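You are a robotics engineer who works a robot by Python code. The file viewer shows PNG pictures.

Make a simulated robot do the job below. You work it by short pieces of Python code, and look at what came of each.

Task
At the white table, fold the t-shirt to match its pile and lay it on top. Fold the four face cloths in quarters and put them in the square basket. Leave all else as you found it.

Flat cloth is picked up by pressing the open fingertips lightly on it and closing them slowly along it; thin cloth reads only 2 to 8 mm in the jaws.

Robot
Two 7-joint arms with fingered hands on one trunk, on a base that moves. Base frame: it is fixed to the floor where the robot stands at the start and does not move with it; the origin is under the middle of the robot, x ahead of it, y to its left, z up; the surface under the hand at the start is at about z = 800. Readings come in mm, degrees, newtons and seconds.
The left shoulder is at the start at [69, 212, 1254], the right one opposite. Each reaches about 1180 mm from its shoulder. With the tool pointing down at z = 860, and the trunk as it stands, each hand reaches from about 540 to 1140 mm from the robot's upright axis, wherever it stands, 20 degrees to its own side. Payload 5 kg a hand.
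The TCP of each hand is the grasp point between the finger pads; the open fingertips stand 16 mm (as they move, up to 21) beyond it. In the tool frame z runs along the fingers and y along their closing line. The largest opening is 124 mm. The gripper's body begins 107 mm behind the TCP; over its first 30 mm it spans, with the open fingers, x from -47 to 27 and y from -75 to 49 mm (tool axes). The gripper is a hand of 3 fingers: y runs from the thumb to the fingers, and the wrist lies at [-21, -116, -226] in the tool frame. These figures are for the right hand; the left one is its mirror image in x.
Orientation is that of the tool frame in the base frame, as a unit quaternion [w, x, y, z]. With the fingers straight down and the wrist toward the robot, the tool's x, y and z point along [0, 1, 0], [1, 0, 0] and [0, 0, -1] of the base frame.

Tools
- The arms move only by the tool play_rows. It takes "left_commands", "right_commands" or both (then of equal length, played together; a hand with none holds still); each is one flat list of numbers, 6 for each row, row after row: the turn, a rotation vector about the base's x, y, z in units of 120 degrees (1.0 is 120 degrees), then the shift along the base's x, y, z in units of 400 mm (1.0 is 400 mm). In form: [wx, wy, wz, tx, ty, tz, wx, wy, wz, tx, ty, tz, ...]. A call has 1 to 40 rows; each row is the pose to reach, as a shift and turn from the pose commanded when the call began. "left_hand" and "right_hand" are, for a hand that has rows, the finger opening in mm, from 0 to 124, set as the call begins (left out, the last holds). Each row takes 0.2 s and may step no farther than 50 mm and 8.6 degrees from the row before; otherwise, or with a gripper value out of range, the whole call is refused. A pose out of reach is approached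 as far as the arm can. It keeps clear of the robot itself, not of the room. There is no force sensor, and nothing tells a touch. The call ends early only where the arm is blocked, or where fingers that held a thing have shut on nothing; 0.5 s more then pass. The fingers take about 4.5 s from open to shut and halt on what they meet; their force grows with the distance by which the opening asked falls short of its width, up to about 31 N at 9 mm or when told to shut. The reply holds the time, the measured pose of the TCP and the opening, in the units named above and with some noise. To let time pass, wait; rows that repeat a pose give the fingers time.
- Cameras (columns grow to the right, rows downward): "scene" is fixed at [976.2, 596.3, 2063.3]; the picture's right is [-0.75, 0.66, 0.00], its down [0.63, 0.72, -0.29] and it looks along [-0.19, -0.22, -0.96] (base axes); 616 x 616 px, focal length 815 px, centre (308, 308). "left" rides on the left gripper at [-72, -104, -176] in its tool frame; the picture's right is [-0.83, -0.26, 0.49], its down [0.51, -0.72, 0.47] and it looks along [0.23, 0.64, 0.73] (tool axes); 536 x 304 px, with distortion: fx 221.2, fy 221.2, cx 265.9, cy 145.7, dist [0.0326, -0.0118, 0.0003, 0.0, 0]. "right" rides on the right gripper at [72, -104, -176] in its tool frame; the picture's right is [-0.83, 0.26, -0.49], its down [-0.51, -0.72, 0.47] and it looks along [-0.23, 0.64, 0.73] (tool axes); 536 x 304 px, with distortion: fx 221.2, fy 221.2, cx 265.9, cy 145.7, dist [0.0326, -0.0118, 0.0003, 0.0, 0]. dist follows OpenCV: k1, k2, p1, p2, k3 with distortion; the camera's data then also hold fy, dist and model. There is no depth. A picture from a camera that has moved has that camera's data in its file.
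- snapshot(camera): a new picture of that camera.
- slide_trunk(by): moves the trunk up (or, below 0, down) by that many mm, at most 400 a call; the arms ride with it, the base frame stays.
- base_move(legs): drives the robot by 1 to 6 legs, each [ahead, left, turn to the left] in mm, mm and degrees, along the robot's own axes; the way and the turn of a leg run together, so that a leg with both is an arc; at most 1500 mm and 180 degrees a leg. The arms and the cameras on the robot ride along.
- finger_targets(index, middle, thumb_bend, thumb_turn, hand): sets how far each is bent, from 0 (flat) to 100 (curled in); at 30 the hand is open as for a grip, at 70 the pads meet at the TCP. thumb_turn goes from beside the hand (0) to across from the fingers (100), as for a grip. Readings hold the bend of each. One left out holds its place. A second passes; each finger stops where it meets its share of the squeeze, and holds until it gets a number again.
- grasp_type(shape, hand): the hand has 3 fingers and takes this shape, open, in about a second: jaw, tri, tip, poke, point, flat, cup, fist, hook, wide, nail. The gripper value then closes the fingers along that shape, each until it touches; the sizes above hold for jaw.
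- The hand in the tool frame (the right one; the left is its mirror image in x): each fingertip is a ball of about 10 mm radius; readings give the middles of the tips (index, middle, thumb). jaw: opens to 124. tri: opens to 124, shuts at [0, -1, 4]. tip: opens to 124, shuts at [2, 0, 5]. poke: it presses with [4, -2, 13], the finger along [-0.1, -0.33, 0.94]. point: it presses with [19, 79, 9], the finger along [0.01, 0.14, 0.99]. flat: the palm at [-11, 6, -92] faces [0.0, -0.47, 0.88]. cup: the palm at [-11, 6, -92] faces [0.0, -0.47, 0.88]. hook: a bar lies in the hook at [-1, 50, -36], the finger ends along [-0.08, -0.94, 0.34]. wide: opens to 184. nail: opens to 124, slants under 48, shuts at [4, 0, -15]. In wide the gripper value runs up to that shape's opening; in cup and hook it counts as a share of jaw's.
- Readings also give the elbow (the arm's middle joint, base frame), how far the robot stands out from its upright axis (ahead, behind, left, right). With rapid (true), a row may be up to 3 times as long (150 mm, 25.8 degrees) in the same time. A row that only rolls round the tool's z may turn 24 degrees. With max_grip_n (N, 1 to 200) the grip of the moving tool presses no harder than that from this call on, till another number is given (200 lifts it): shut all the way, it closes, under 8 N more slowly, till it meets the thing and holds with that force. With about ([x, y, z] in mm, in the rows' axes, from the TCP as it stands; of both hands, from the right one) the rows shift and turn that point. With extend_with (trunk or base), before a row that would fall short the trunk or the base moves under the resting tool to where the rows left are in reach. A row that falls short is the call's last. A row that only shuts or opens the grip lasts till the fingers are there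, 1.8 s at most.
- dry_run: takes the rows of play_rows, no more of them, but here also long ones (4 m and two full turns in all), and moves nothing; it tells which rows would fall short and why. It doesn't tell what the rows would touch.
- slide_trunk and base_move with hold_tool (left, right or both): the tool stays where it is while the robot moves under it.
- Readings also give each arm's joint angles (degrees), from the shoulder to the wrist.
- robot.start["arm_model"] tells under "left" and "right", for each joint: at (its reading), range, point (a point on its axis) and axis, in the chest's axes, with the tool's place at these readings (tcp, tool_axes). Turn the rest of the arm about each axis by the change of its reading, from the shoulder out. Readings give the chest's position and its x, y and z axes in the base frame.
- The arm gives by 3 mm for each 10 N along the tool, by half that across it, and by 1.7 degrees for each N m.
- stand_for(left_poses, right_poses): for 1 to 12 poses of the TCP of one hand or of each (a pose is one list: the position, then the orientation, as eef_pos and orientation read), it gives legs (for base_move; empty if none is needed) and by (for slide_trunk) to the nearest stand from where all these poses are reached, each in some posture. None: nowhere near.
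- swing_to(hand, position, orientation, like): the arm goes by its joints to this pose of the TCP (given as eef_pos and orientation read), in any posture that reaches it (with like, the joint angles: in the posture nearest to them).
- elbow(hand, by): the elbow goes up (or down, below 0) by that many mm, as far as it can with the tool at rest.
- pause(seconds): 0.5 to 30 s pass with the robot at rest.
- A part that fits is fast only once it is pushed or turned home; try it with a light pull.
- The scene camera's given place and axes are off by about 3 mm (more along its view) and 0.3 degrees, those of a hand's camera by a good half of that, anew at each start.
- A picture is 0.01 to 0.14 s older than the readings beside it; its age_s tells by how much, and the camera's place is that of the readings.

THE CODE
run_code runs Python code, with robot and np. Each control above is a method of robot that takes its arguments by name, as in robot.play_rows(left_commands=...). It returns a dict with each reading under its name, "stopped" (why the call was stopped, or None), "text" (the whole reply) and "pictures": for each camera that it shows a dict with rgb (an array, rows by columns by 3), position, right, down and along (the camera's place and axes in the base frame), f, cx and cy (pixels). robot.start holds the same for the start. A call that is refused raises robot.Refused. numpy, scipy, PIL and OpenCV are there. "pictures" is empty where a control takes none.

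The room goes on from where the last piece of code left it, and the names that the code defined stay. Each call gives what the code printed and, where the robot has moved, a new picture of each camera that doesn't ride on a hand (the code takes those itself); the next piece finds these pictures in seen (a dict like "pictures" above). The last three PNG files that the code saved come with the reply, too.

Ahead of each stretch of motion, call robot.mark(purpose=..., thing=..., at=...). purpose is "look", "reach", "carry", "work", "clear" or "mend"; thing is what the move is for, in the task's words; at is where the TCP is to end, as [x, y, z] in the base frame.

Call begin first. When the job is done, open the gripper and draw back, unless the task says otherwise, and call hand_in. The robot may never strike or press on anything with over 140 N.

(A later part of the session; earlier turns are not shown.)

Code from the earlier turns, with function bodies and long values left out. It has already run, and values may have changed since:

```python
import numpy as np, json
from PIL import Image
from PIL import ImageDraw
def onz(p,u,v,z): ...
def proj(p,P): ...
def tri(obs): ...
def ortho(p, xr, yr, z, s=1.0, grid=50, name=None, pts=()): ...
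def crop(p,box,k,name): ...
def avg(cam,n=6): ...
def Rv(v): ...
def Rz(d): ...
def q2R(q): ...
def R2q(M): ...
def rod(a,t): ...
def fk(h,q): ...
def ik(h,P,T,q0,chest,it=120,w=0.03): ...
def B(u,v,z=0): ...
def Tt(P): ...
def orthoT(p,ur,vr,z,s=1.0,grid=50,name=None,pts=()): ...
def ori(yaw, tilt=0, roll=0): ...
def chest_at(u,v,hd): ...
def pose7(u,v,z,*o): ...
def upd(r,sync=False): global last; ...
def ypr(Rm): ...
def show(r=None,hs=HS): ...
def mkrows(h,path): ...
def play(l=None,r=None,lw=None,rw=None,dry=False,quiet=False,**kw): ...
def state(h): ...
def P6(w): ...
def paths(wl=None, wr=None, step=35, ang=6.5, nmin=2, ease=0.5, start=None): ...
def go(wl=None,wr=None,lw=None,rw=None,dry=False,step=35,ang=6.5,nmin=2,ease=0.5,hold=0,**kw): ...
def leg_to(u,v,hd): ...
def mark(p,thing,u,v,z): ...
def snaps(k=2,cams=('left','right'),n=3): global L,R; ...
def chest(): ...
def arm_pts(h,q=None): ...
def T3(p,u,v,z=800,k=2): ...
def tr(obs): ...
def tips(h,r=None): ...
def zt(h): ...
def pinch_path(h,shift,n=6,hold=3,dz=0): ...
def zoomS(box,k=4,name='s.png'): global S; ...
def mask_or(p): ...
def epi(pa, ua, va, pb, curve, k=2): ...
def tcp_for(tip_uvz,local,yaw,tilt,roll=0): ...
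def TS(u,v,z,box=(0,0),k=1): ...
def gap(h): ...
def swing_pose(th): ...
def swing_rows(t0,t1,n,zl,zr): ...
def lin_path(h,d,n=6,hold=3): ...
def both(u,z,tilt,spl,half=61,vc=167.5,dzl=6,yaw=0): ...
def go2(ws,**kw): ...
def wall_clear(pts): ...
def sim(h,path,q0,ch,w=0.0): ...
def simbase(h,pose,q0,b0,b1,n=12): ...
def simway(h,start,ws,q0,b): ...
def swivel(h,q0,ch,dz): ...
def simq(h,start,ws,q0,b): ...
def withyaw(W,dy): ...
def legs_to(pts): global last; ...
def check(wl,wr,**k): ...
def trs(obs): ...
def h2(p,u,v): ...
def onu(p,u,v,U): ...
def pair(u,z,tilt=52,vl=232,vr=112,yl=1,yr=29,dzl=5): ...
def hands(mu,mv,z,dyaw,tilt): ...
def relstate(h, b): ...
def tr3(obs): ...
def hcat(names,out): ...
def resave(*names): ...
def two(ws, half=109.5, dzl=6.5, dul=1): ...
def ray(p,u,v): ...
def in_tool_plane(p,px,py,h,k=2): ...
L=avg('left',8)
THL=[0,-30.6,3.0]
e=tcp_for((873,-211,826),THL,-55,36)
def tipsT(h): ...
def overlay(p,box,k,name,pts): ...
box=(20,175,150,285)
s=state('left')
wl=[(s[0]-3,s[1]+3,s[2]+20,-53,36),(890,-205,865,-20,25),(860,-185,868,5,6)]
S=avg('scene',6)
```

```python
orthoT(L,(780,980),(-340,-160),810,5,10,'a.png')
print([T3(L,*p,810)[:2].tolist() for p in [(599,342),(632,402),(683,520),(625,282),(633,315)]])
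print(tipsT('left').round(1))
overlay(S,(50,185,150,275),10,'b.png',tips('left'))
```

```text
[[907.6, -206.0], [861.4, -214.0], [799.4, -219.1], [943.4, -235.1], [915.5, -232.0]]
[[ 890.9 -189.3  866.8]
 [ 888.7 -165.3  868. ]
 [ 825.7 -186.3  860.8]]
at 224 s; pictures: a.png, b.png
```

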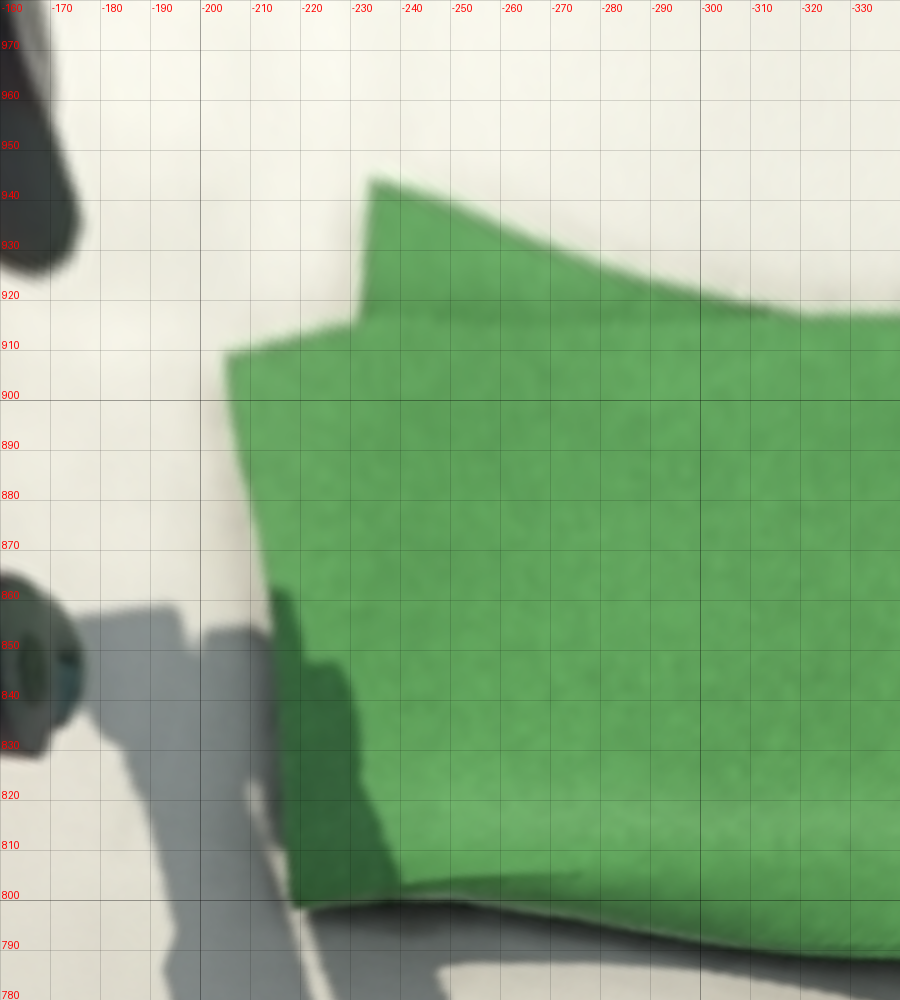

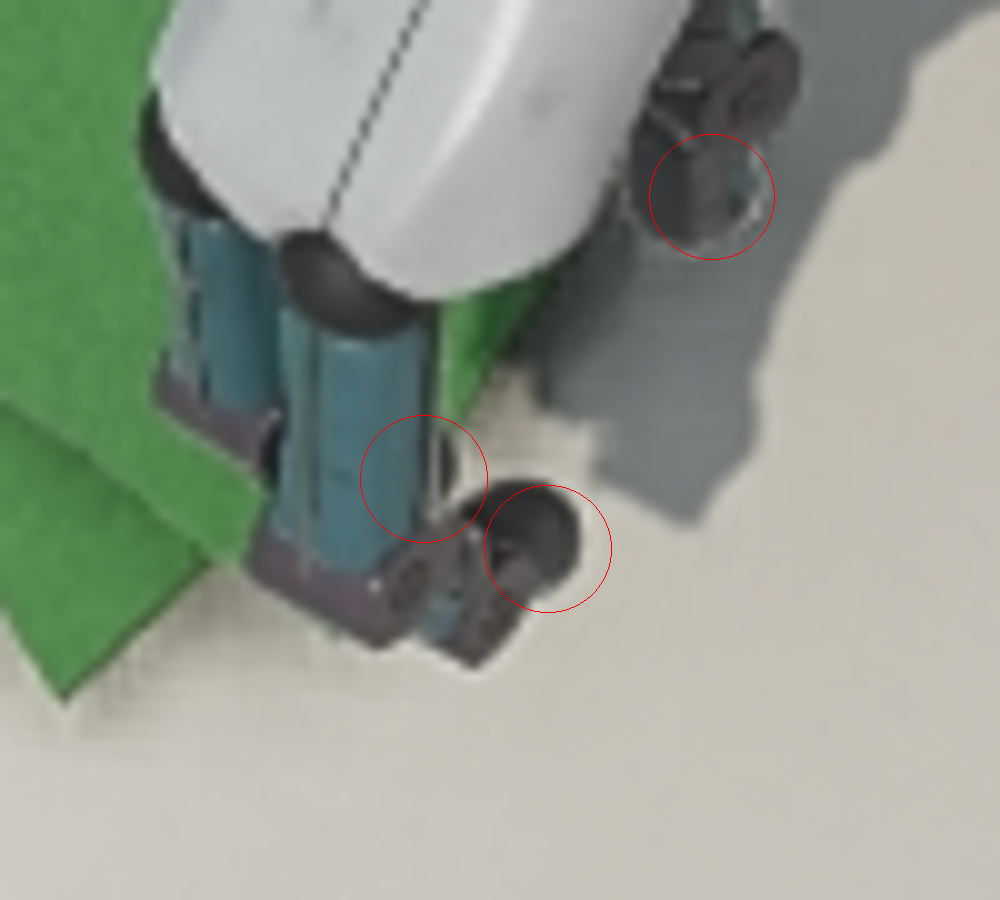

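```python
MID=[15.3,30.4,4.3]
e=tcp_for((900.5,-216,815.5),MID,0,2.2,-20); e1=list(e); e1[2]+=14
print(np.round(e,1)); check([e1,e],None)
mark('mend','green face cloth',*e[:3])
go([e1,e],None,step=14,lw=40,hold=1)
print(tipsT('left').round(1))
snaps(2); S=avg('scene',6)
overlay(S,(30,185,130,275),10,'b.png',tips('left'))
```

```text
[ 869.8 -228.9  823.6    0.     2.2  -20. ]
left 5 err 0.0 wall 486 j4 100.0 q [ 112.   43. -112.   94.   46.  -31.   86.] elb [ 472.  161. 1212.]
t 226.2 stopped None robot [  36. -359.] 0.6 chest z 1263.4
  left [ 869.2 -226.7  826.2] [  0.2   2.7 -20. ] err [-0.5  2.2  2.6] w 39.6 bend [57.0, 58.0, 57.0, 100.0] 
     tips [[-8.6, 29.5, 5.3], [15.2, 29.1, 5.4], [0.3, -31.1, 3.9]] q [ 111.   44. -112.   94.   45.  -32.   86.]
[[ 898.8 -236.5  825.6]
 [ 898.7 -214.2  817.3]
 [ 838.4 -227.9  821. ]]
at 226 s; pictures: scene, left.png, right.png, b.png
```

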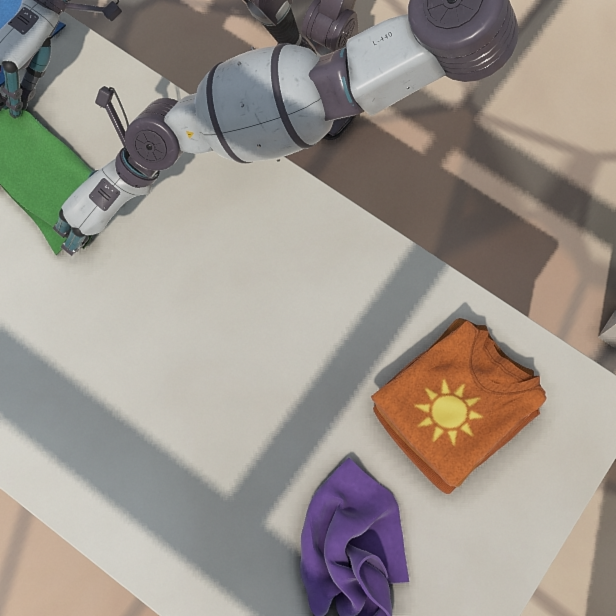

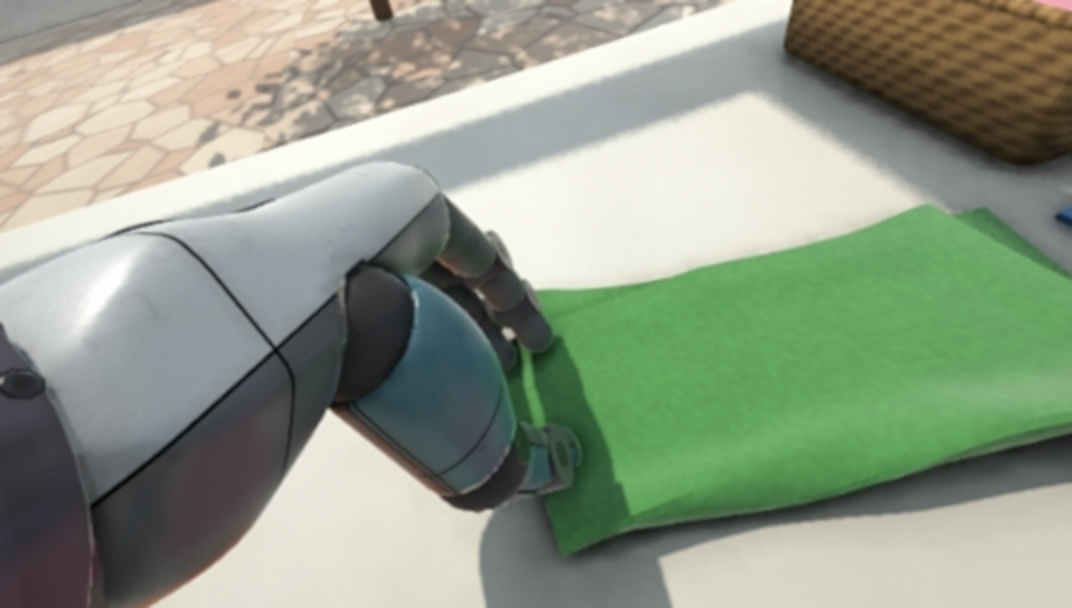

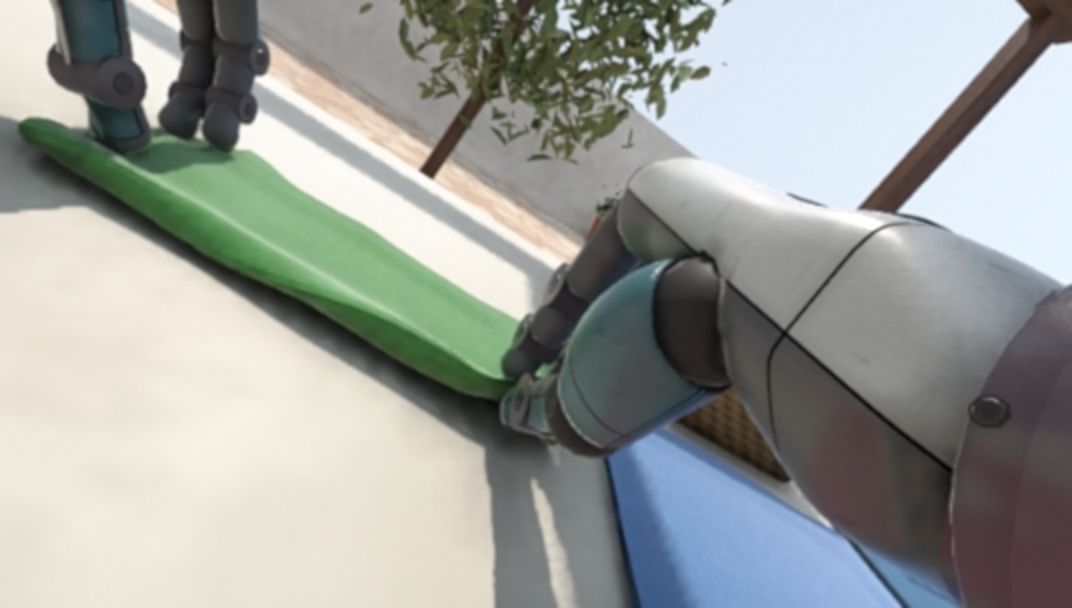

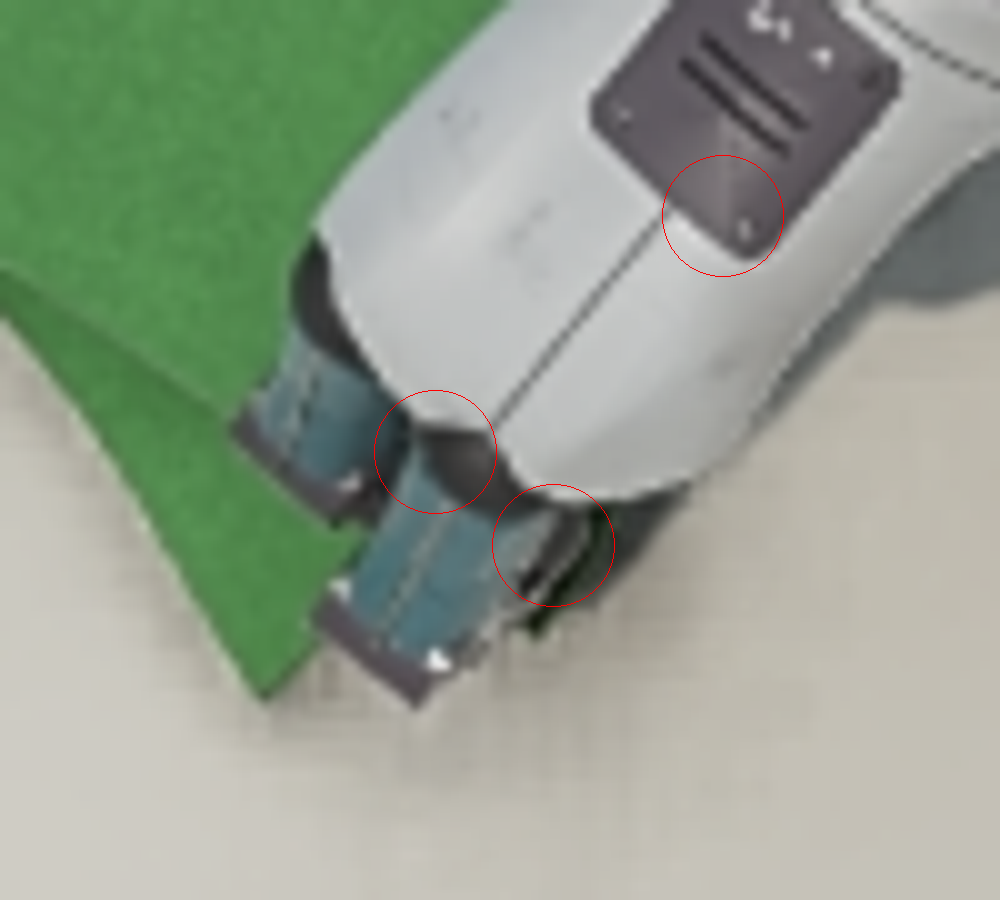

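```python
print([T3(L,*p,812)[:2].tolist() for p in [(925,205),(980,208),(950,213)]])
mark('mend','green face cloth',*state('left')[:3])
play(pinch_path('left',-6,5,3,dz=-0.5),None,lw=0)
print(gap('left'),tipsT('left').round(1))
snaps(2); S=avg('scene',6)
crop(S,(0,160,150,280),7,'b.png')
```

```text
[[907.8, -471.4], [893.9, -491.0], [897.1, -476.4]]
t 228.3 stopped None robot [  36. -359.] 0.6 chest z 1263.4
  left [ 863.8 -227.9  827. ] [  0.2   2.9 -19.8] err [-0.   1.1  3.9] w 1.0 bend [70.0, 70.0, 67.0, 100.0] 
     tips [[-8.7, 8.0, 4.7], [15.7, 7.7, 5.5], [-0.6, -16.3, 3.8]] q [ 111.   44. -111.   95.   44.  -32.   87.]
[25.6 29.1] [[ 871.9 -237.6  825.9]
 [ 871.9 -214.9  816.9]
 [ 847.7 -229.8  822.8]]
at 229 s; pictures: scene, left.png, right.png, b.png
```

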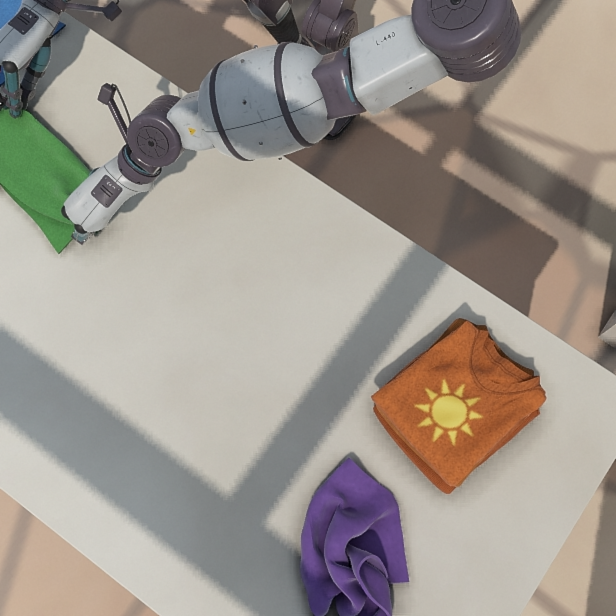

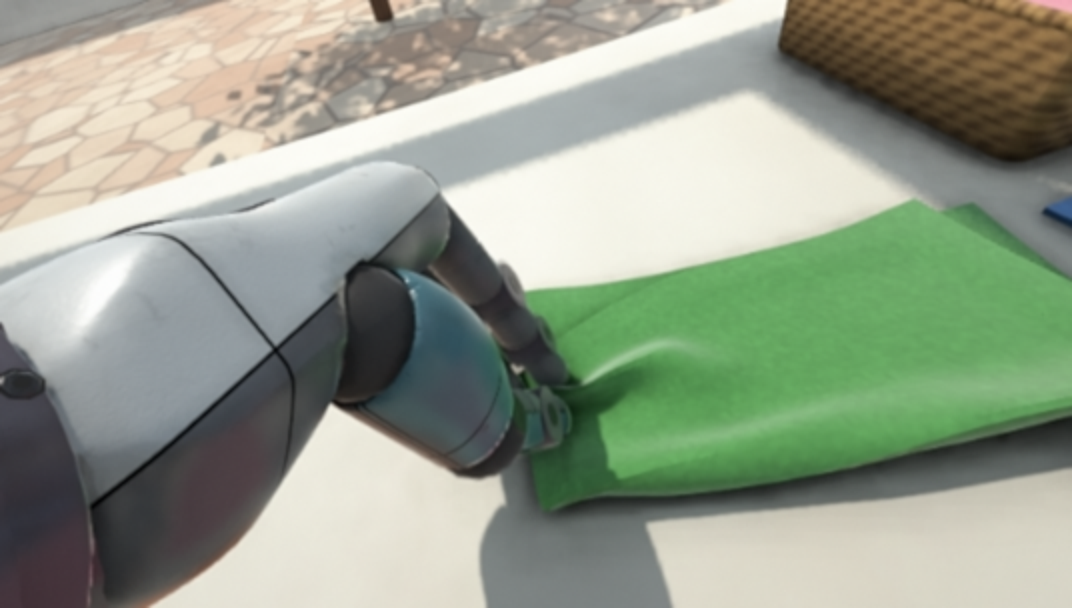

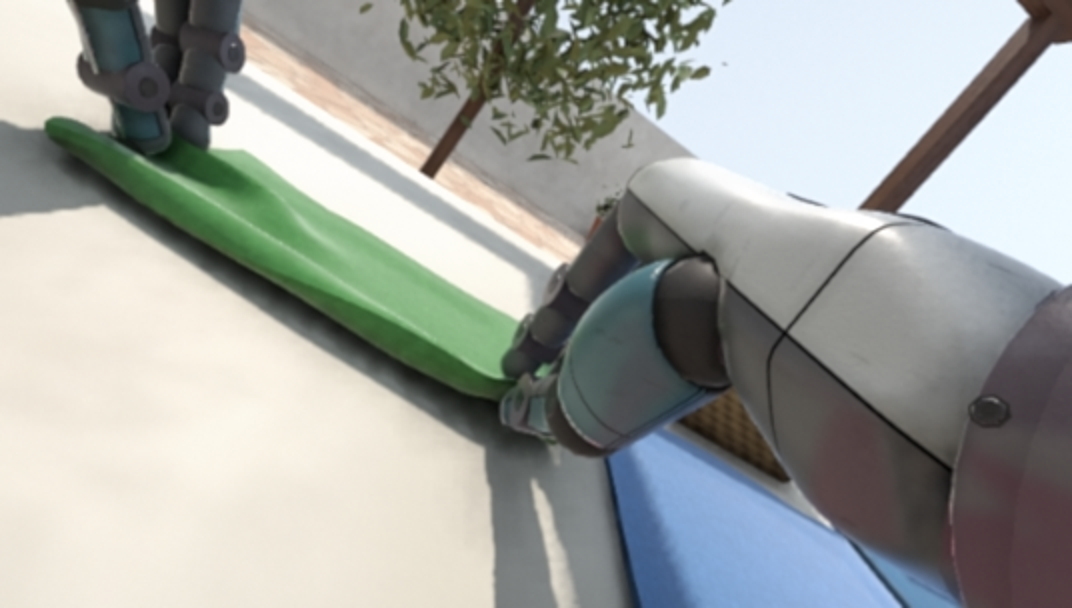

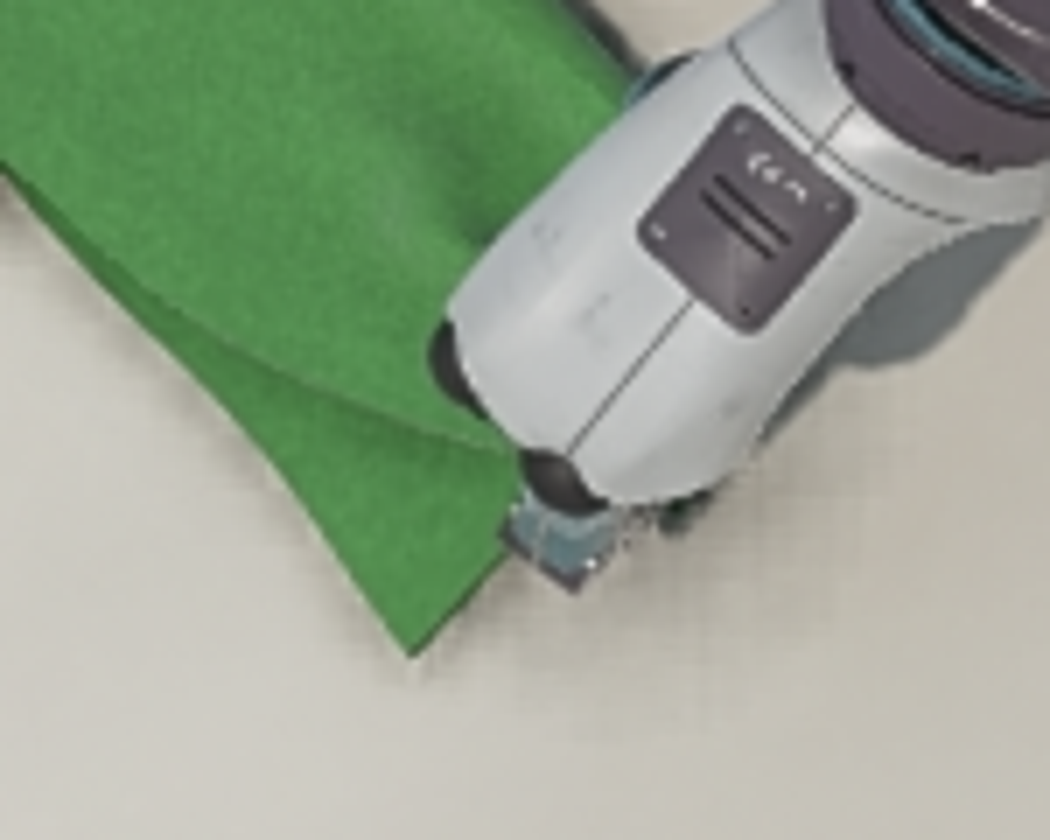

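```python
mark('mend','green face cloth',858,-240,885)
go([(862,-232,850,0,0,-17),(858,-240,885,0,-5,-12)],None,step=16,hold=1)
print(gap('left'),tipsT('left').round(1))
snaps(2); S=avg('scene',6)
crop(S,(0,140,150,280),7,'b.png')
```

```text
t 230.1 stopped None robot [  36. -359.] 0.6 chest z 1261.5
  left [ 856.3 -237.6  885.7] [  0.1  -4.9 -11.9] err [-1.7  2.4  0.7] w 0.0 bend [70.0, 72.0, 68.0, 100.0] 
     tips [[-7.9, 6.5, 5.4], [15.3, 3.0, 3.5], [0.8, -14.0, 3.7]] q [ 122.   40. -116.   96.   63.  -44.   76.]
[22.3 22.3] [[ 862.5 -246.4  881.5]
 [ 858.7 -223.3  878.9]
 [ 842.  -237.6  883.1]]
at 230 s; pictures: scene, left.png, right.png, b.png
```

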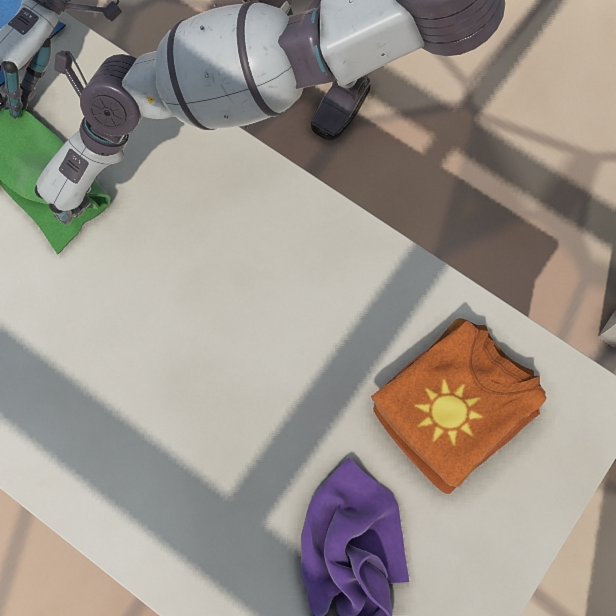

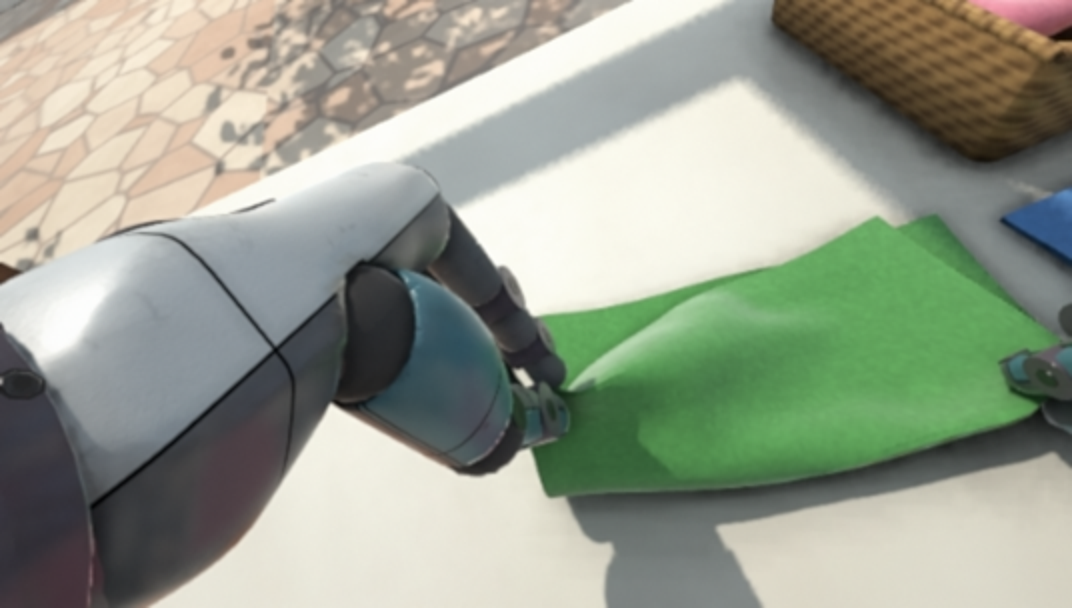

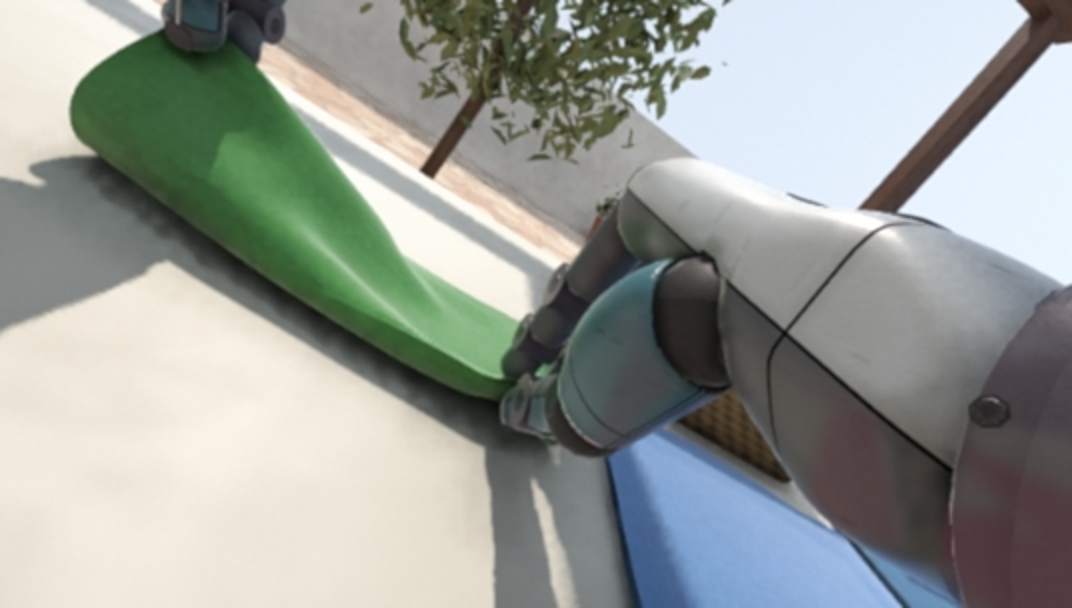

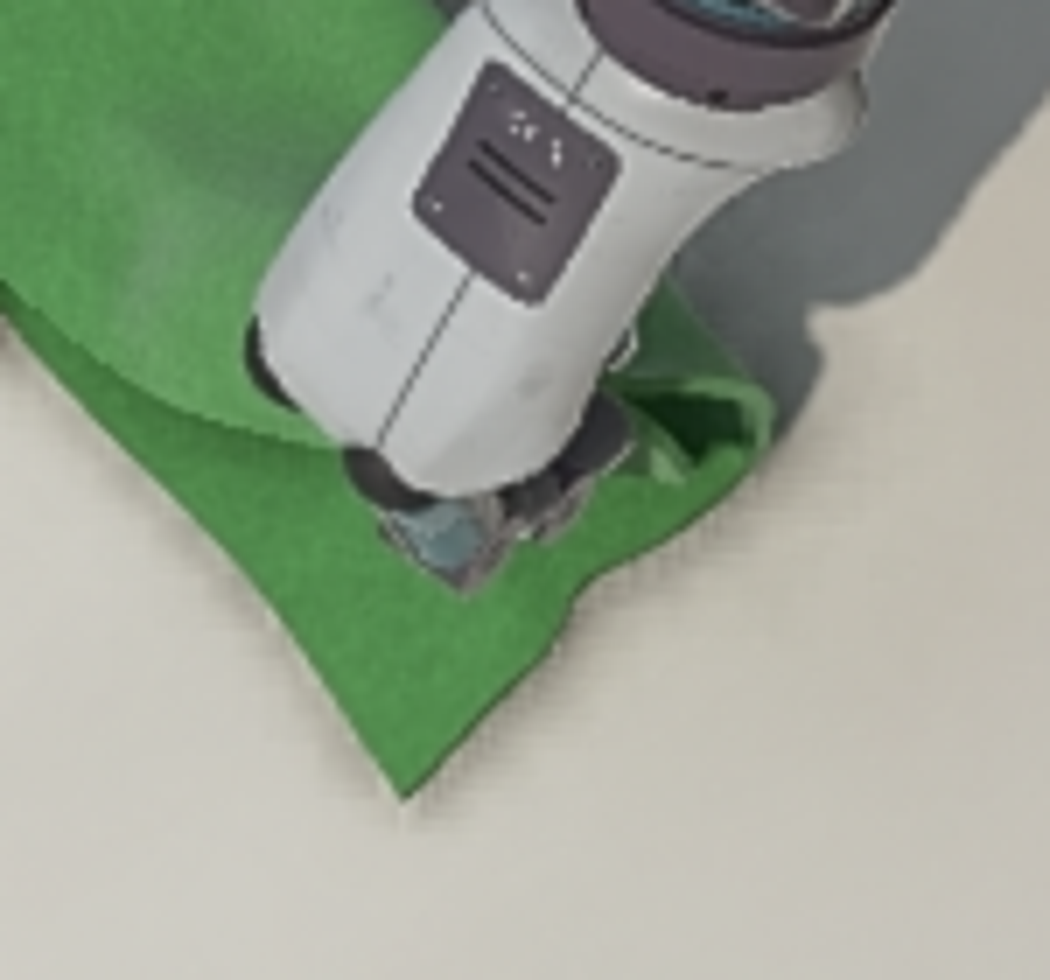

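```python
print('bottom corner',TS(405,800,802,(0,140,150,280),7))
mark('mend','green face cloth',888,-241,829)
go([(880,-243,878,-4,-5,-8),(894,-243,852,-6,-3,-4),(888,-241,829,-7,0,-2)],None,step=14,hold=1)
print(gap('left'),tipsT('left').round(1))
snaps(2); S=avg('scene',6)
crop(S,(0,140,150,280),7,'b.png')
```

```text
bottom corner [ 943.1 -240.9  802. ]
t 231.8 stopped None robot [  36. -359.] 0.6 chest z 1263.4
  left [ 887.  -239.   829.6] [-7.   0.2 -1.9] err [-1.   2.   0.6] w 0.0 bend [69.0, 72.0, 68.0, 100.0] 
     tips [[-7.9, 6.5, 5.4], [15.3, 3.0, 3.5], [-1.0, -14.2, 3.9]] q [ 118.   34. -119.   90.   52.  -42.   73.]
[21.9 23.7] [[ 892.5 -247.8  824.5]
 [ 891.8 -224.3  825.6]
 [ 872.8 -238.4  825.7]]
at 232 s; pictures: scene, left.png, right.png, b.png
```

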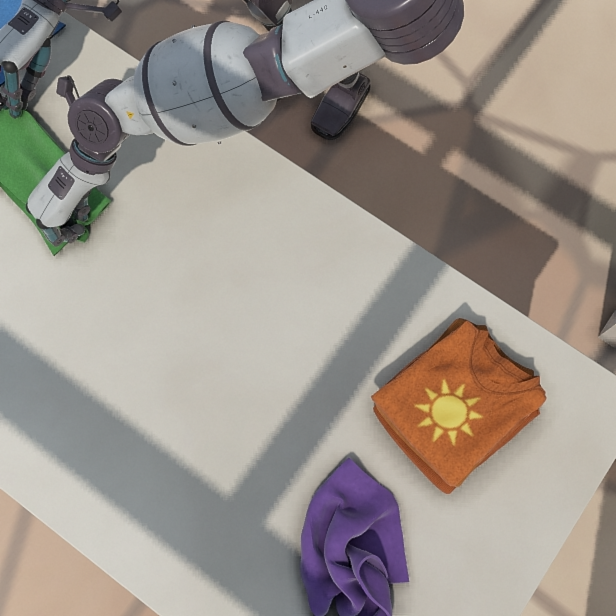

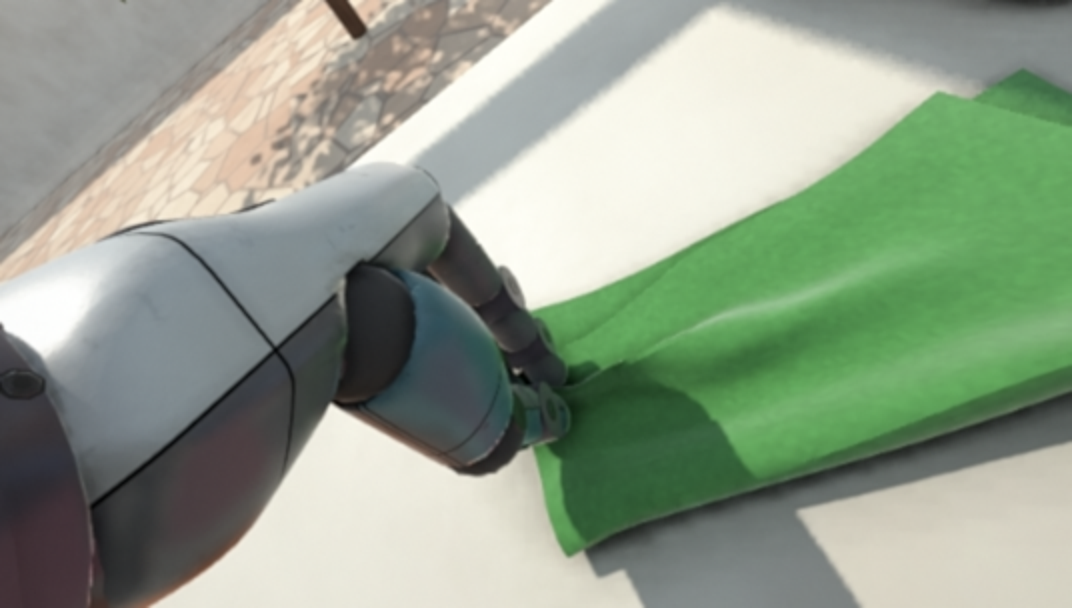

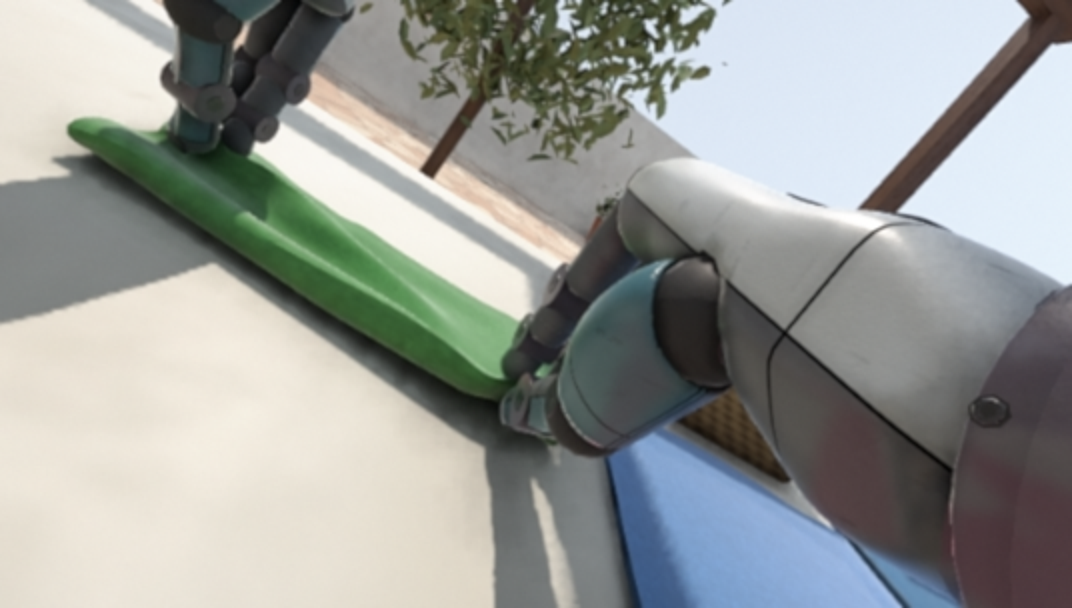

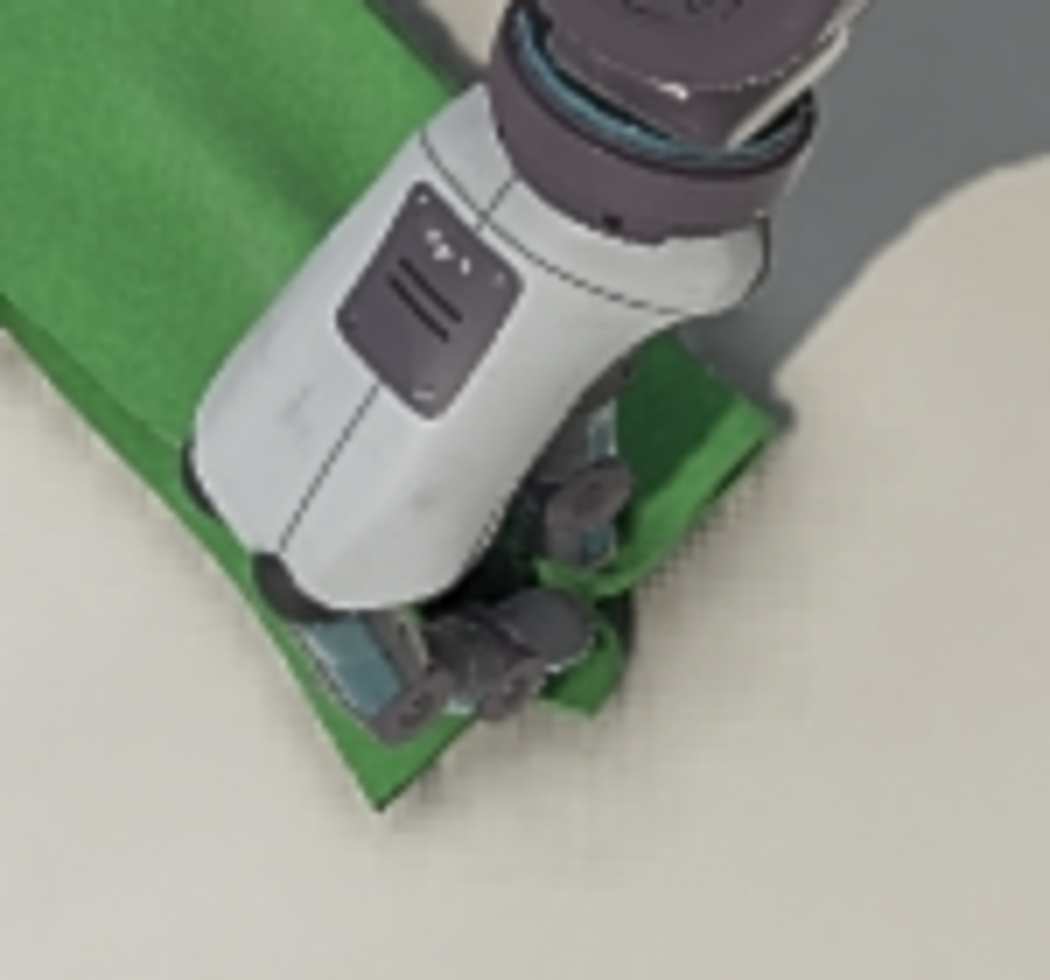

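```python
box=(0,140,150,280)
for nm,(x,y,z) in dict(bc=(378,808,802),be=(475,718,802),tc=(595,712,806),te=(615,592,812),te2=(690,505,810),fold=(778,425,808)).items(): print(nm,TS(x,y,z,box,7))
orthoT(L,(770,980),(-520,-190),812,3,10,'a.png')
```

```text
bc [ 948.3 -244.7  802. ]
be [ 917.7 -241.1  802. ]
tc [ 900.4 -217.3  806. ]
te [ 875.4 -230.4  812. ]
te2 [ 847.5 -231.4  810. ]
fold [ 818.9 -228.8  808. ]
at 232 s; pictures: a.png
```

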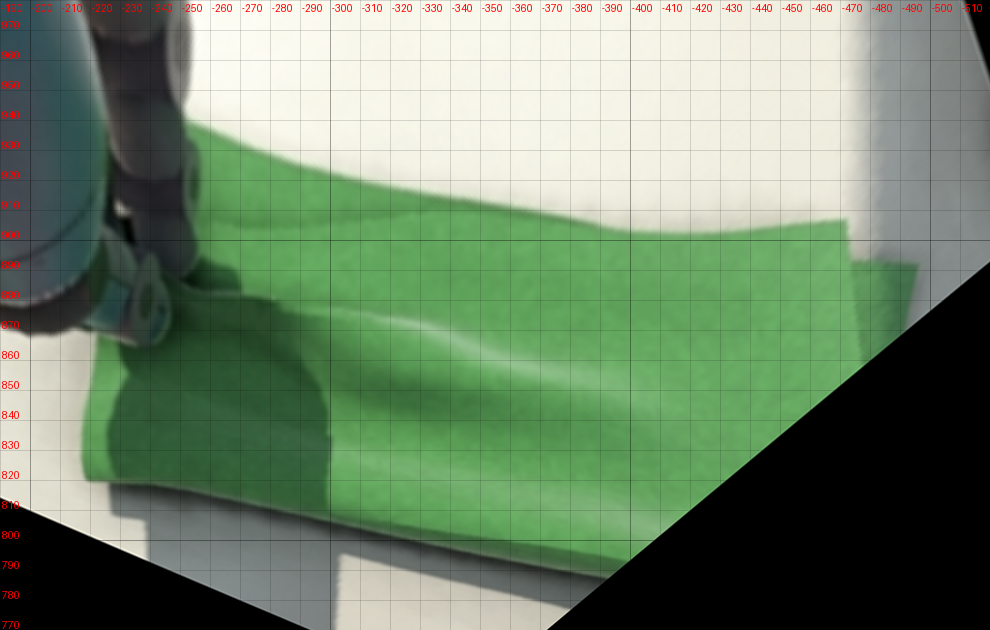

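```python
mark('mend','green face cloth',905,-244,823)
go([(888,-241,822.5,-10,0.5,-10)],None,step=6,ang=5,hold=0)
print(tipsT('left').round(1))
play(pinch_path('left',18,5,2),None,lw=44)
print(tipsT('left').round(1))
snaps(2); S=avg('scene',6)
crop(S,(0,140,150,280),7,'b.png')
```

```text
t 232.7 stopped None robot [  36. -359.] 0.6 chest z 1263.5
  left [ 887.4 -238.6  826. ] [ -9.9   1.2 -10. ] err [-0.6  2.4  3.5] w 0.0 bend [69.0, 72.0, 68.0, 100.0] 
     tips [[-7.9, 6.5, 5.4], [15.9, 2.9, 3.0], [-1.0, -14.2, 3.9]] q [ 116.   37. -118.   89.   57.  -32.   68.]
[[ 892.4 -248.3  822.2]
 [ 893.  -224.2  820.3]
 [ 873.2 -237.8  822. ]]
t 234.5 stopped None robot [  36. -359.] 0.6 chest z 1263.4
  left [ 904.5 -241.8  824. ] [ -9.9   1.  -10. ] err [-1.2  2.3  1.5] w 27.5 bend [64.0, 62.0, 65.0, 100.0] 
     tips [[-8.4, 21.1, 2.3], [15.3, 24.1, 3.5], [-2.1, -6.7, -1.0]] q [ 116.   36. -117.   85.   60.  -31.   66.]
[[ 923.8 -254.   823.6]
 [ 930.8 -231.7  818.3]
 [ 897.6 -242.5  825.2]]
at 235 s; pictures: scene, left.png, right.png, b.png
```

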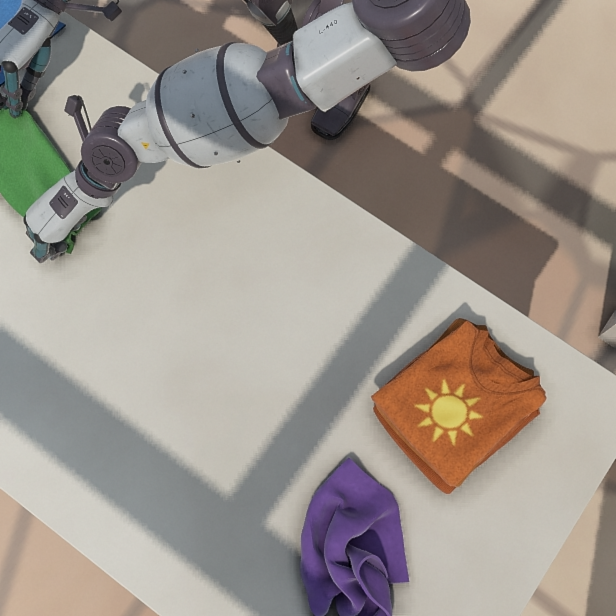

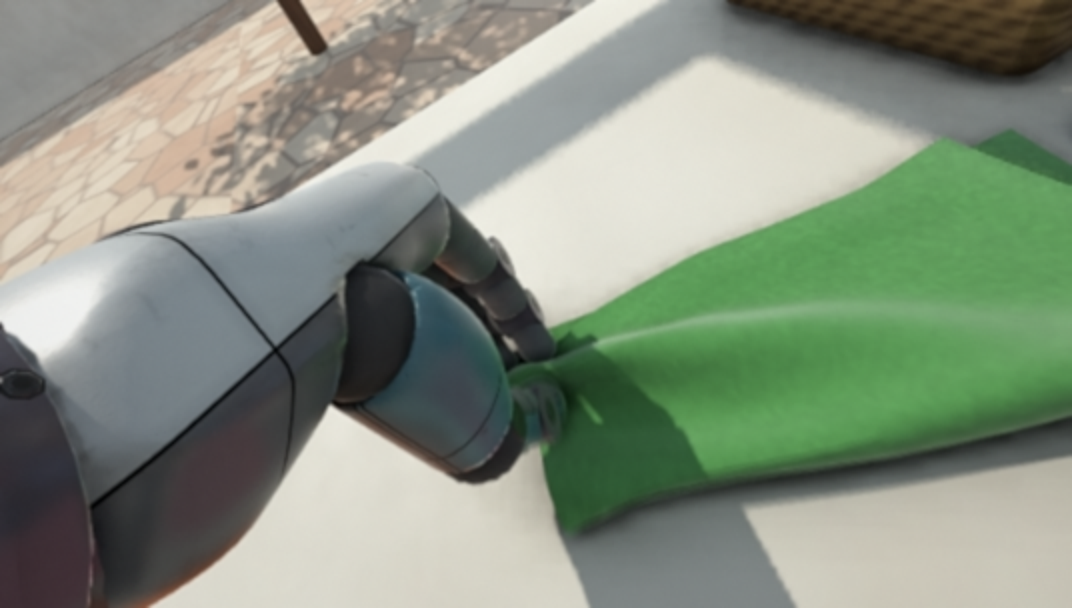

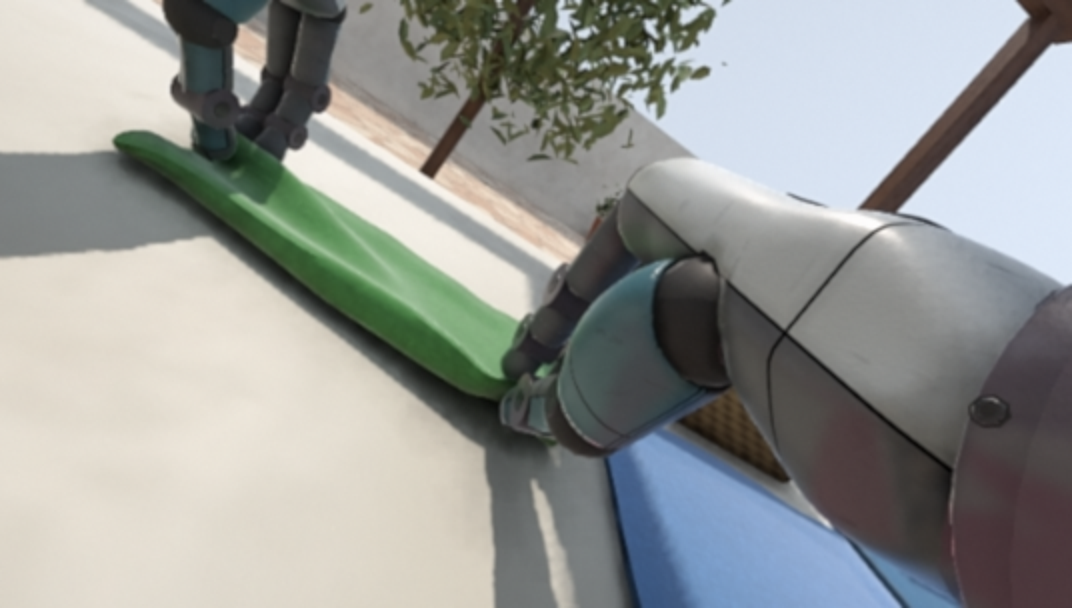

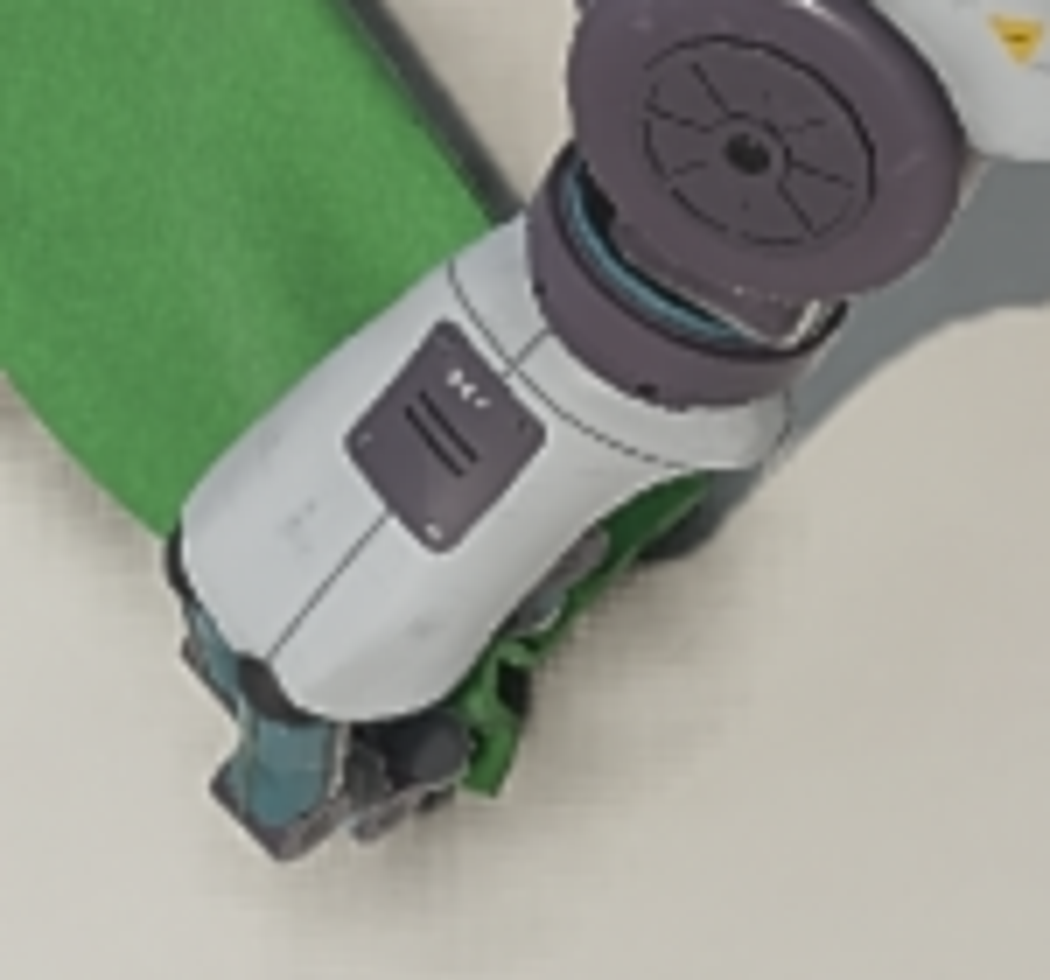

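```python
r=robot.snapshot(camera='left'); print(r.get('left_width'),r.get('left_fingertips'))
snaps(2); S=avg('scene',6)
crop(S,(0,140,150,280),7,'b.png')
orthoT(L,(770,1000),(-520,-190),812,3,10,'a.png')
```

```text
None None
at 235 s; pictures: right.png, b.png, a.png
```

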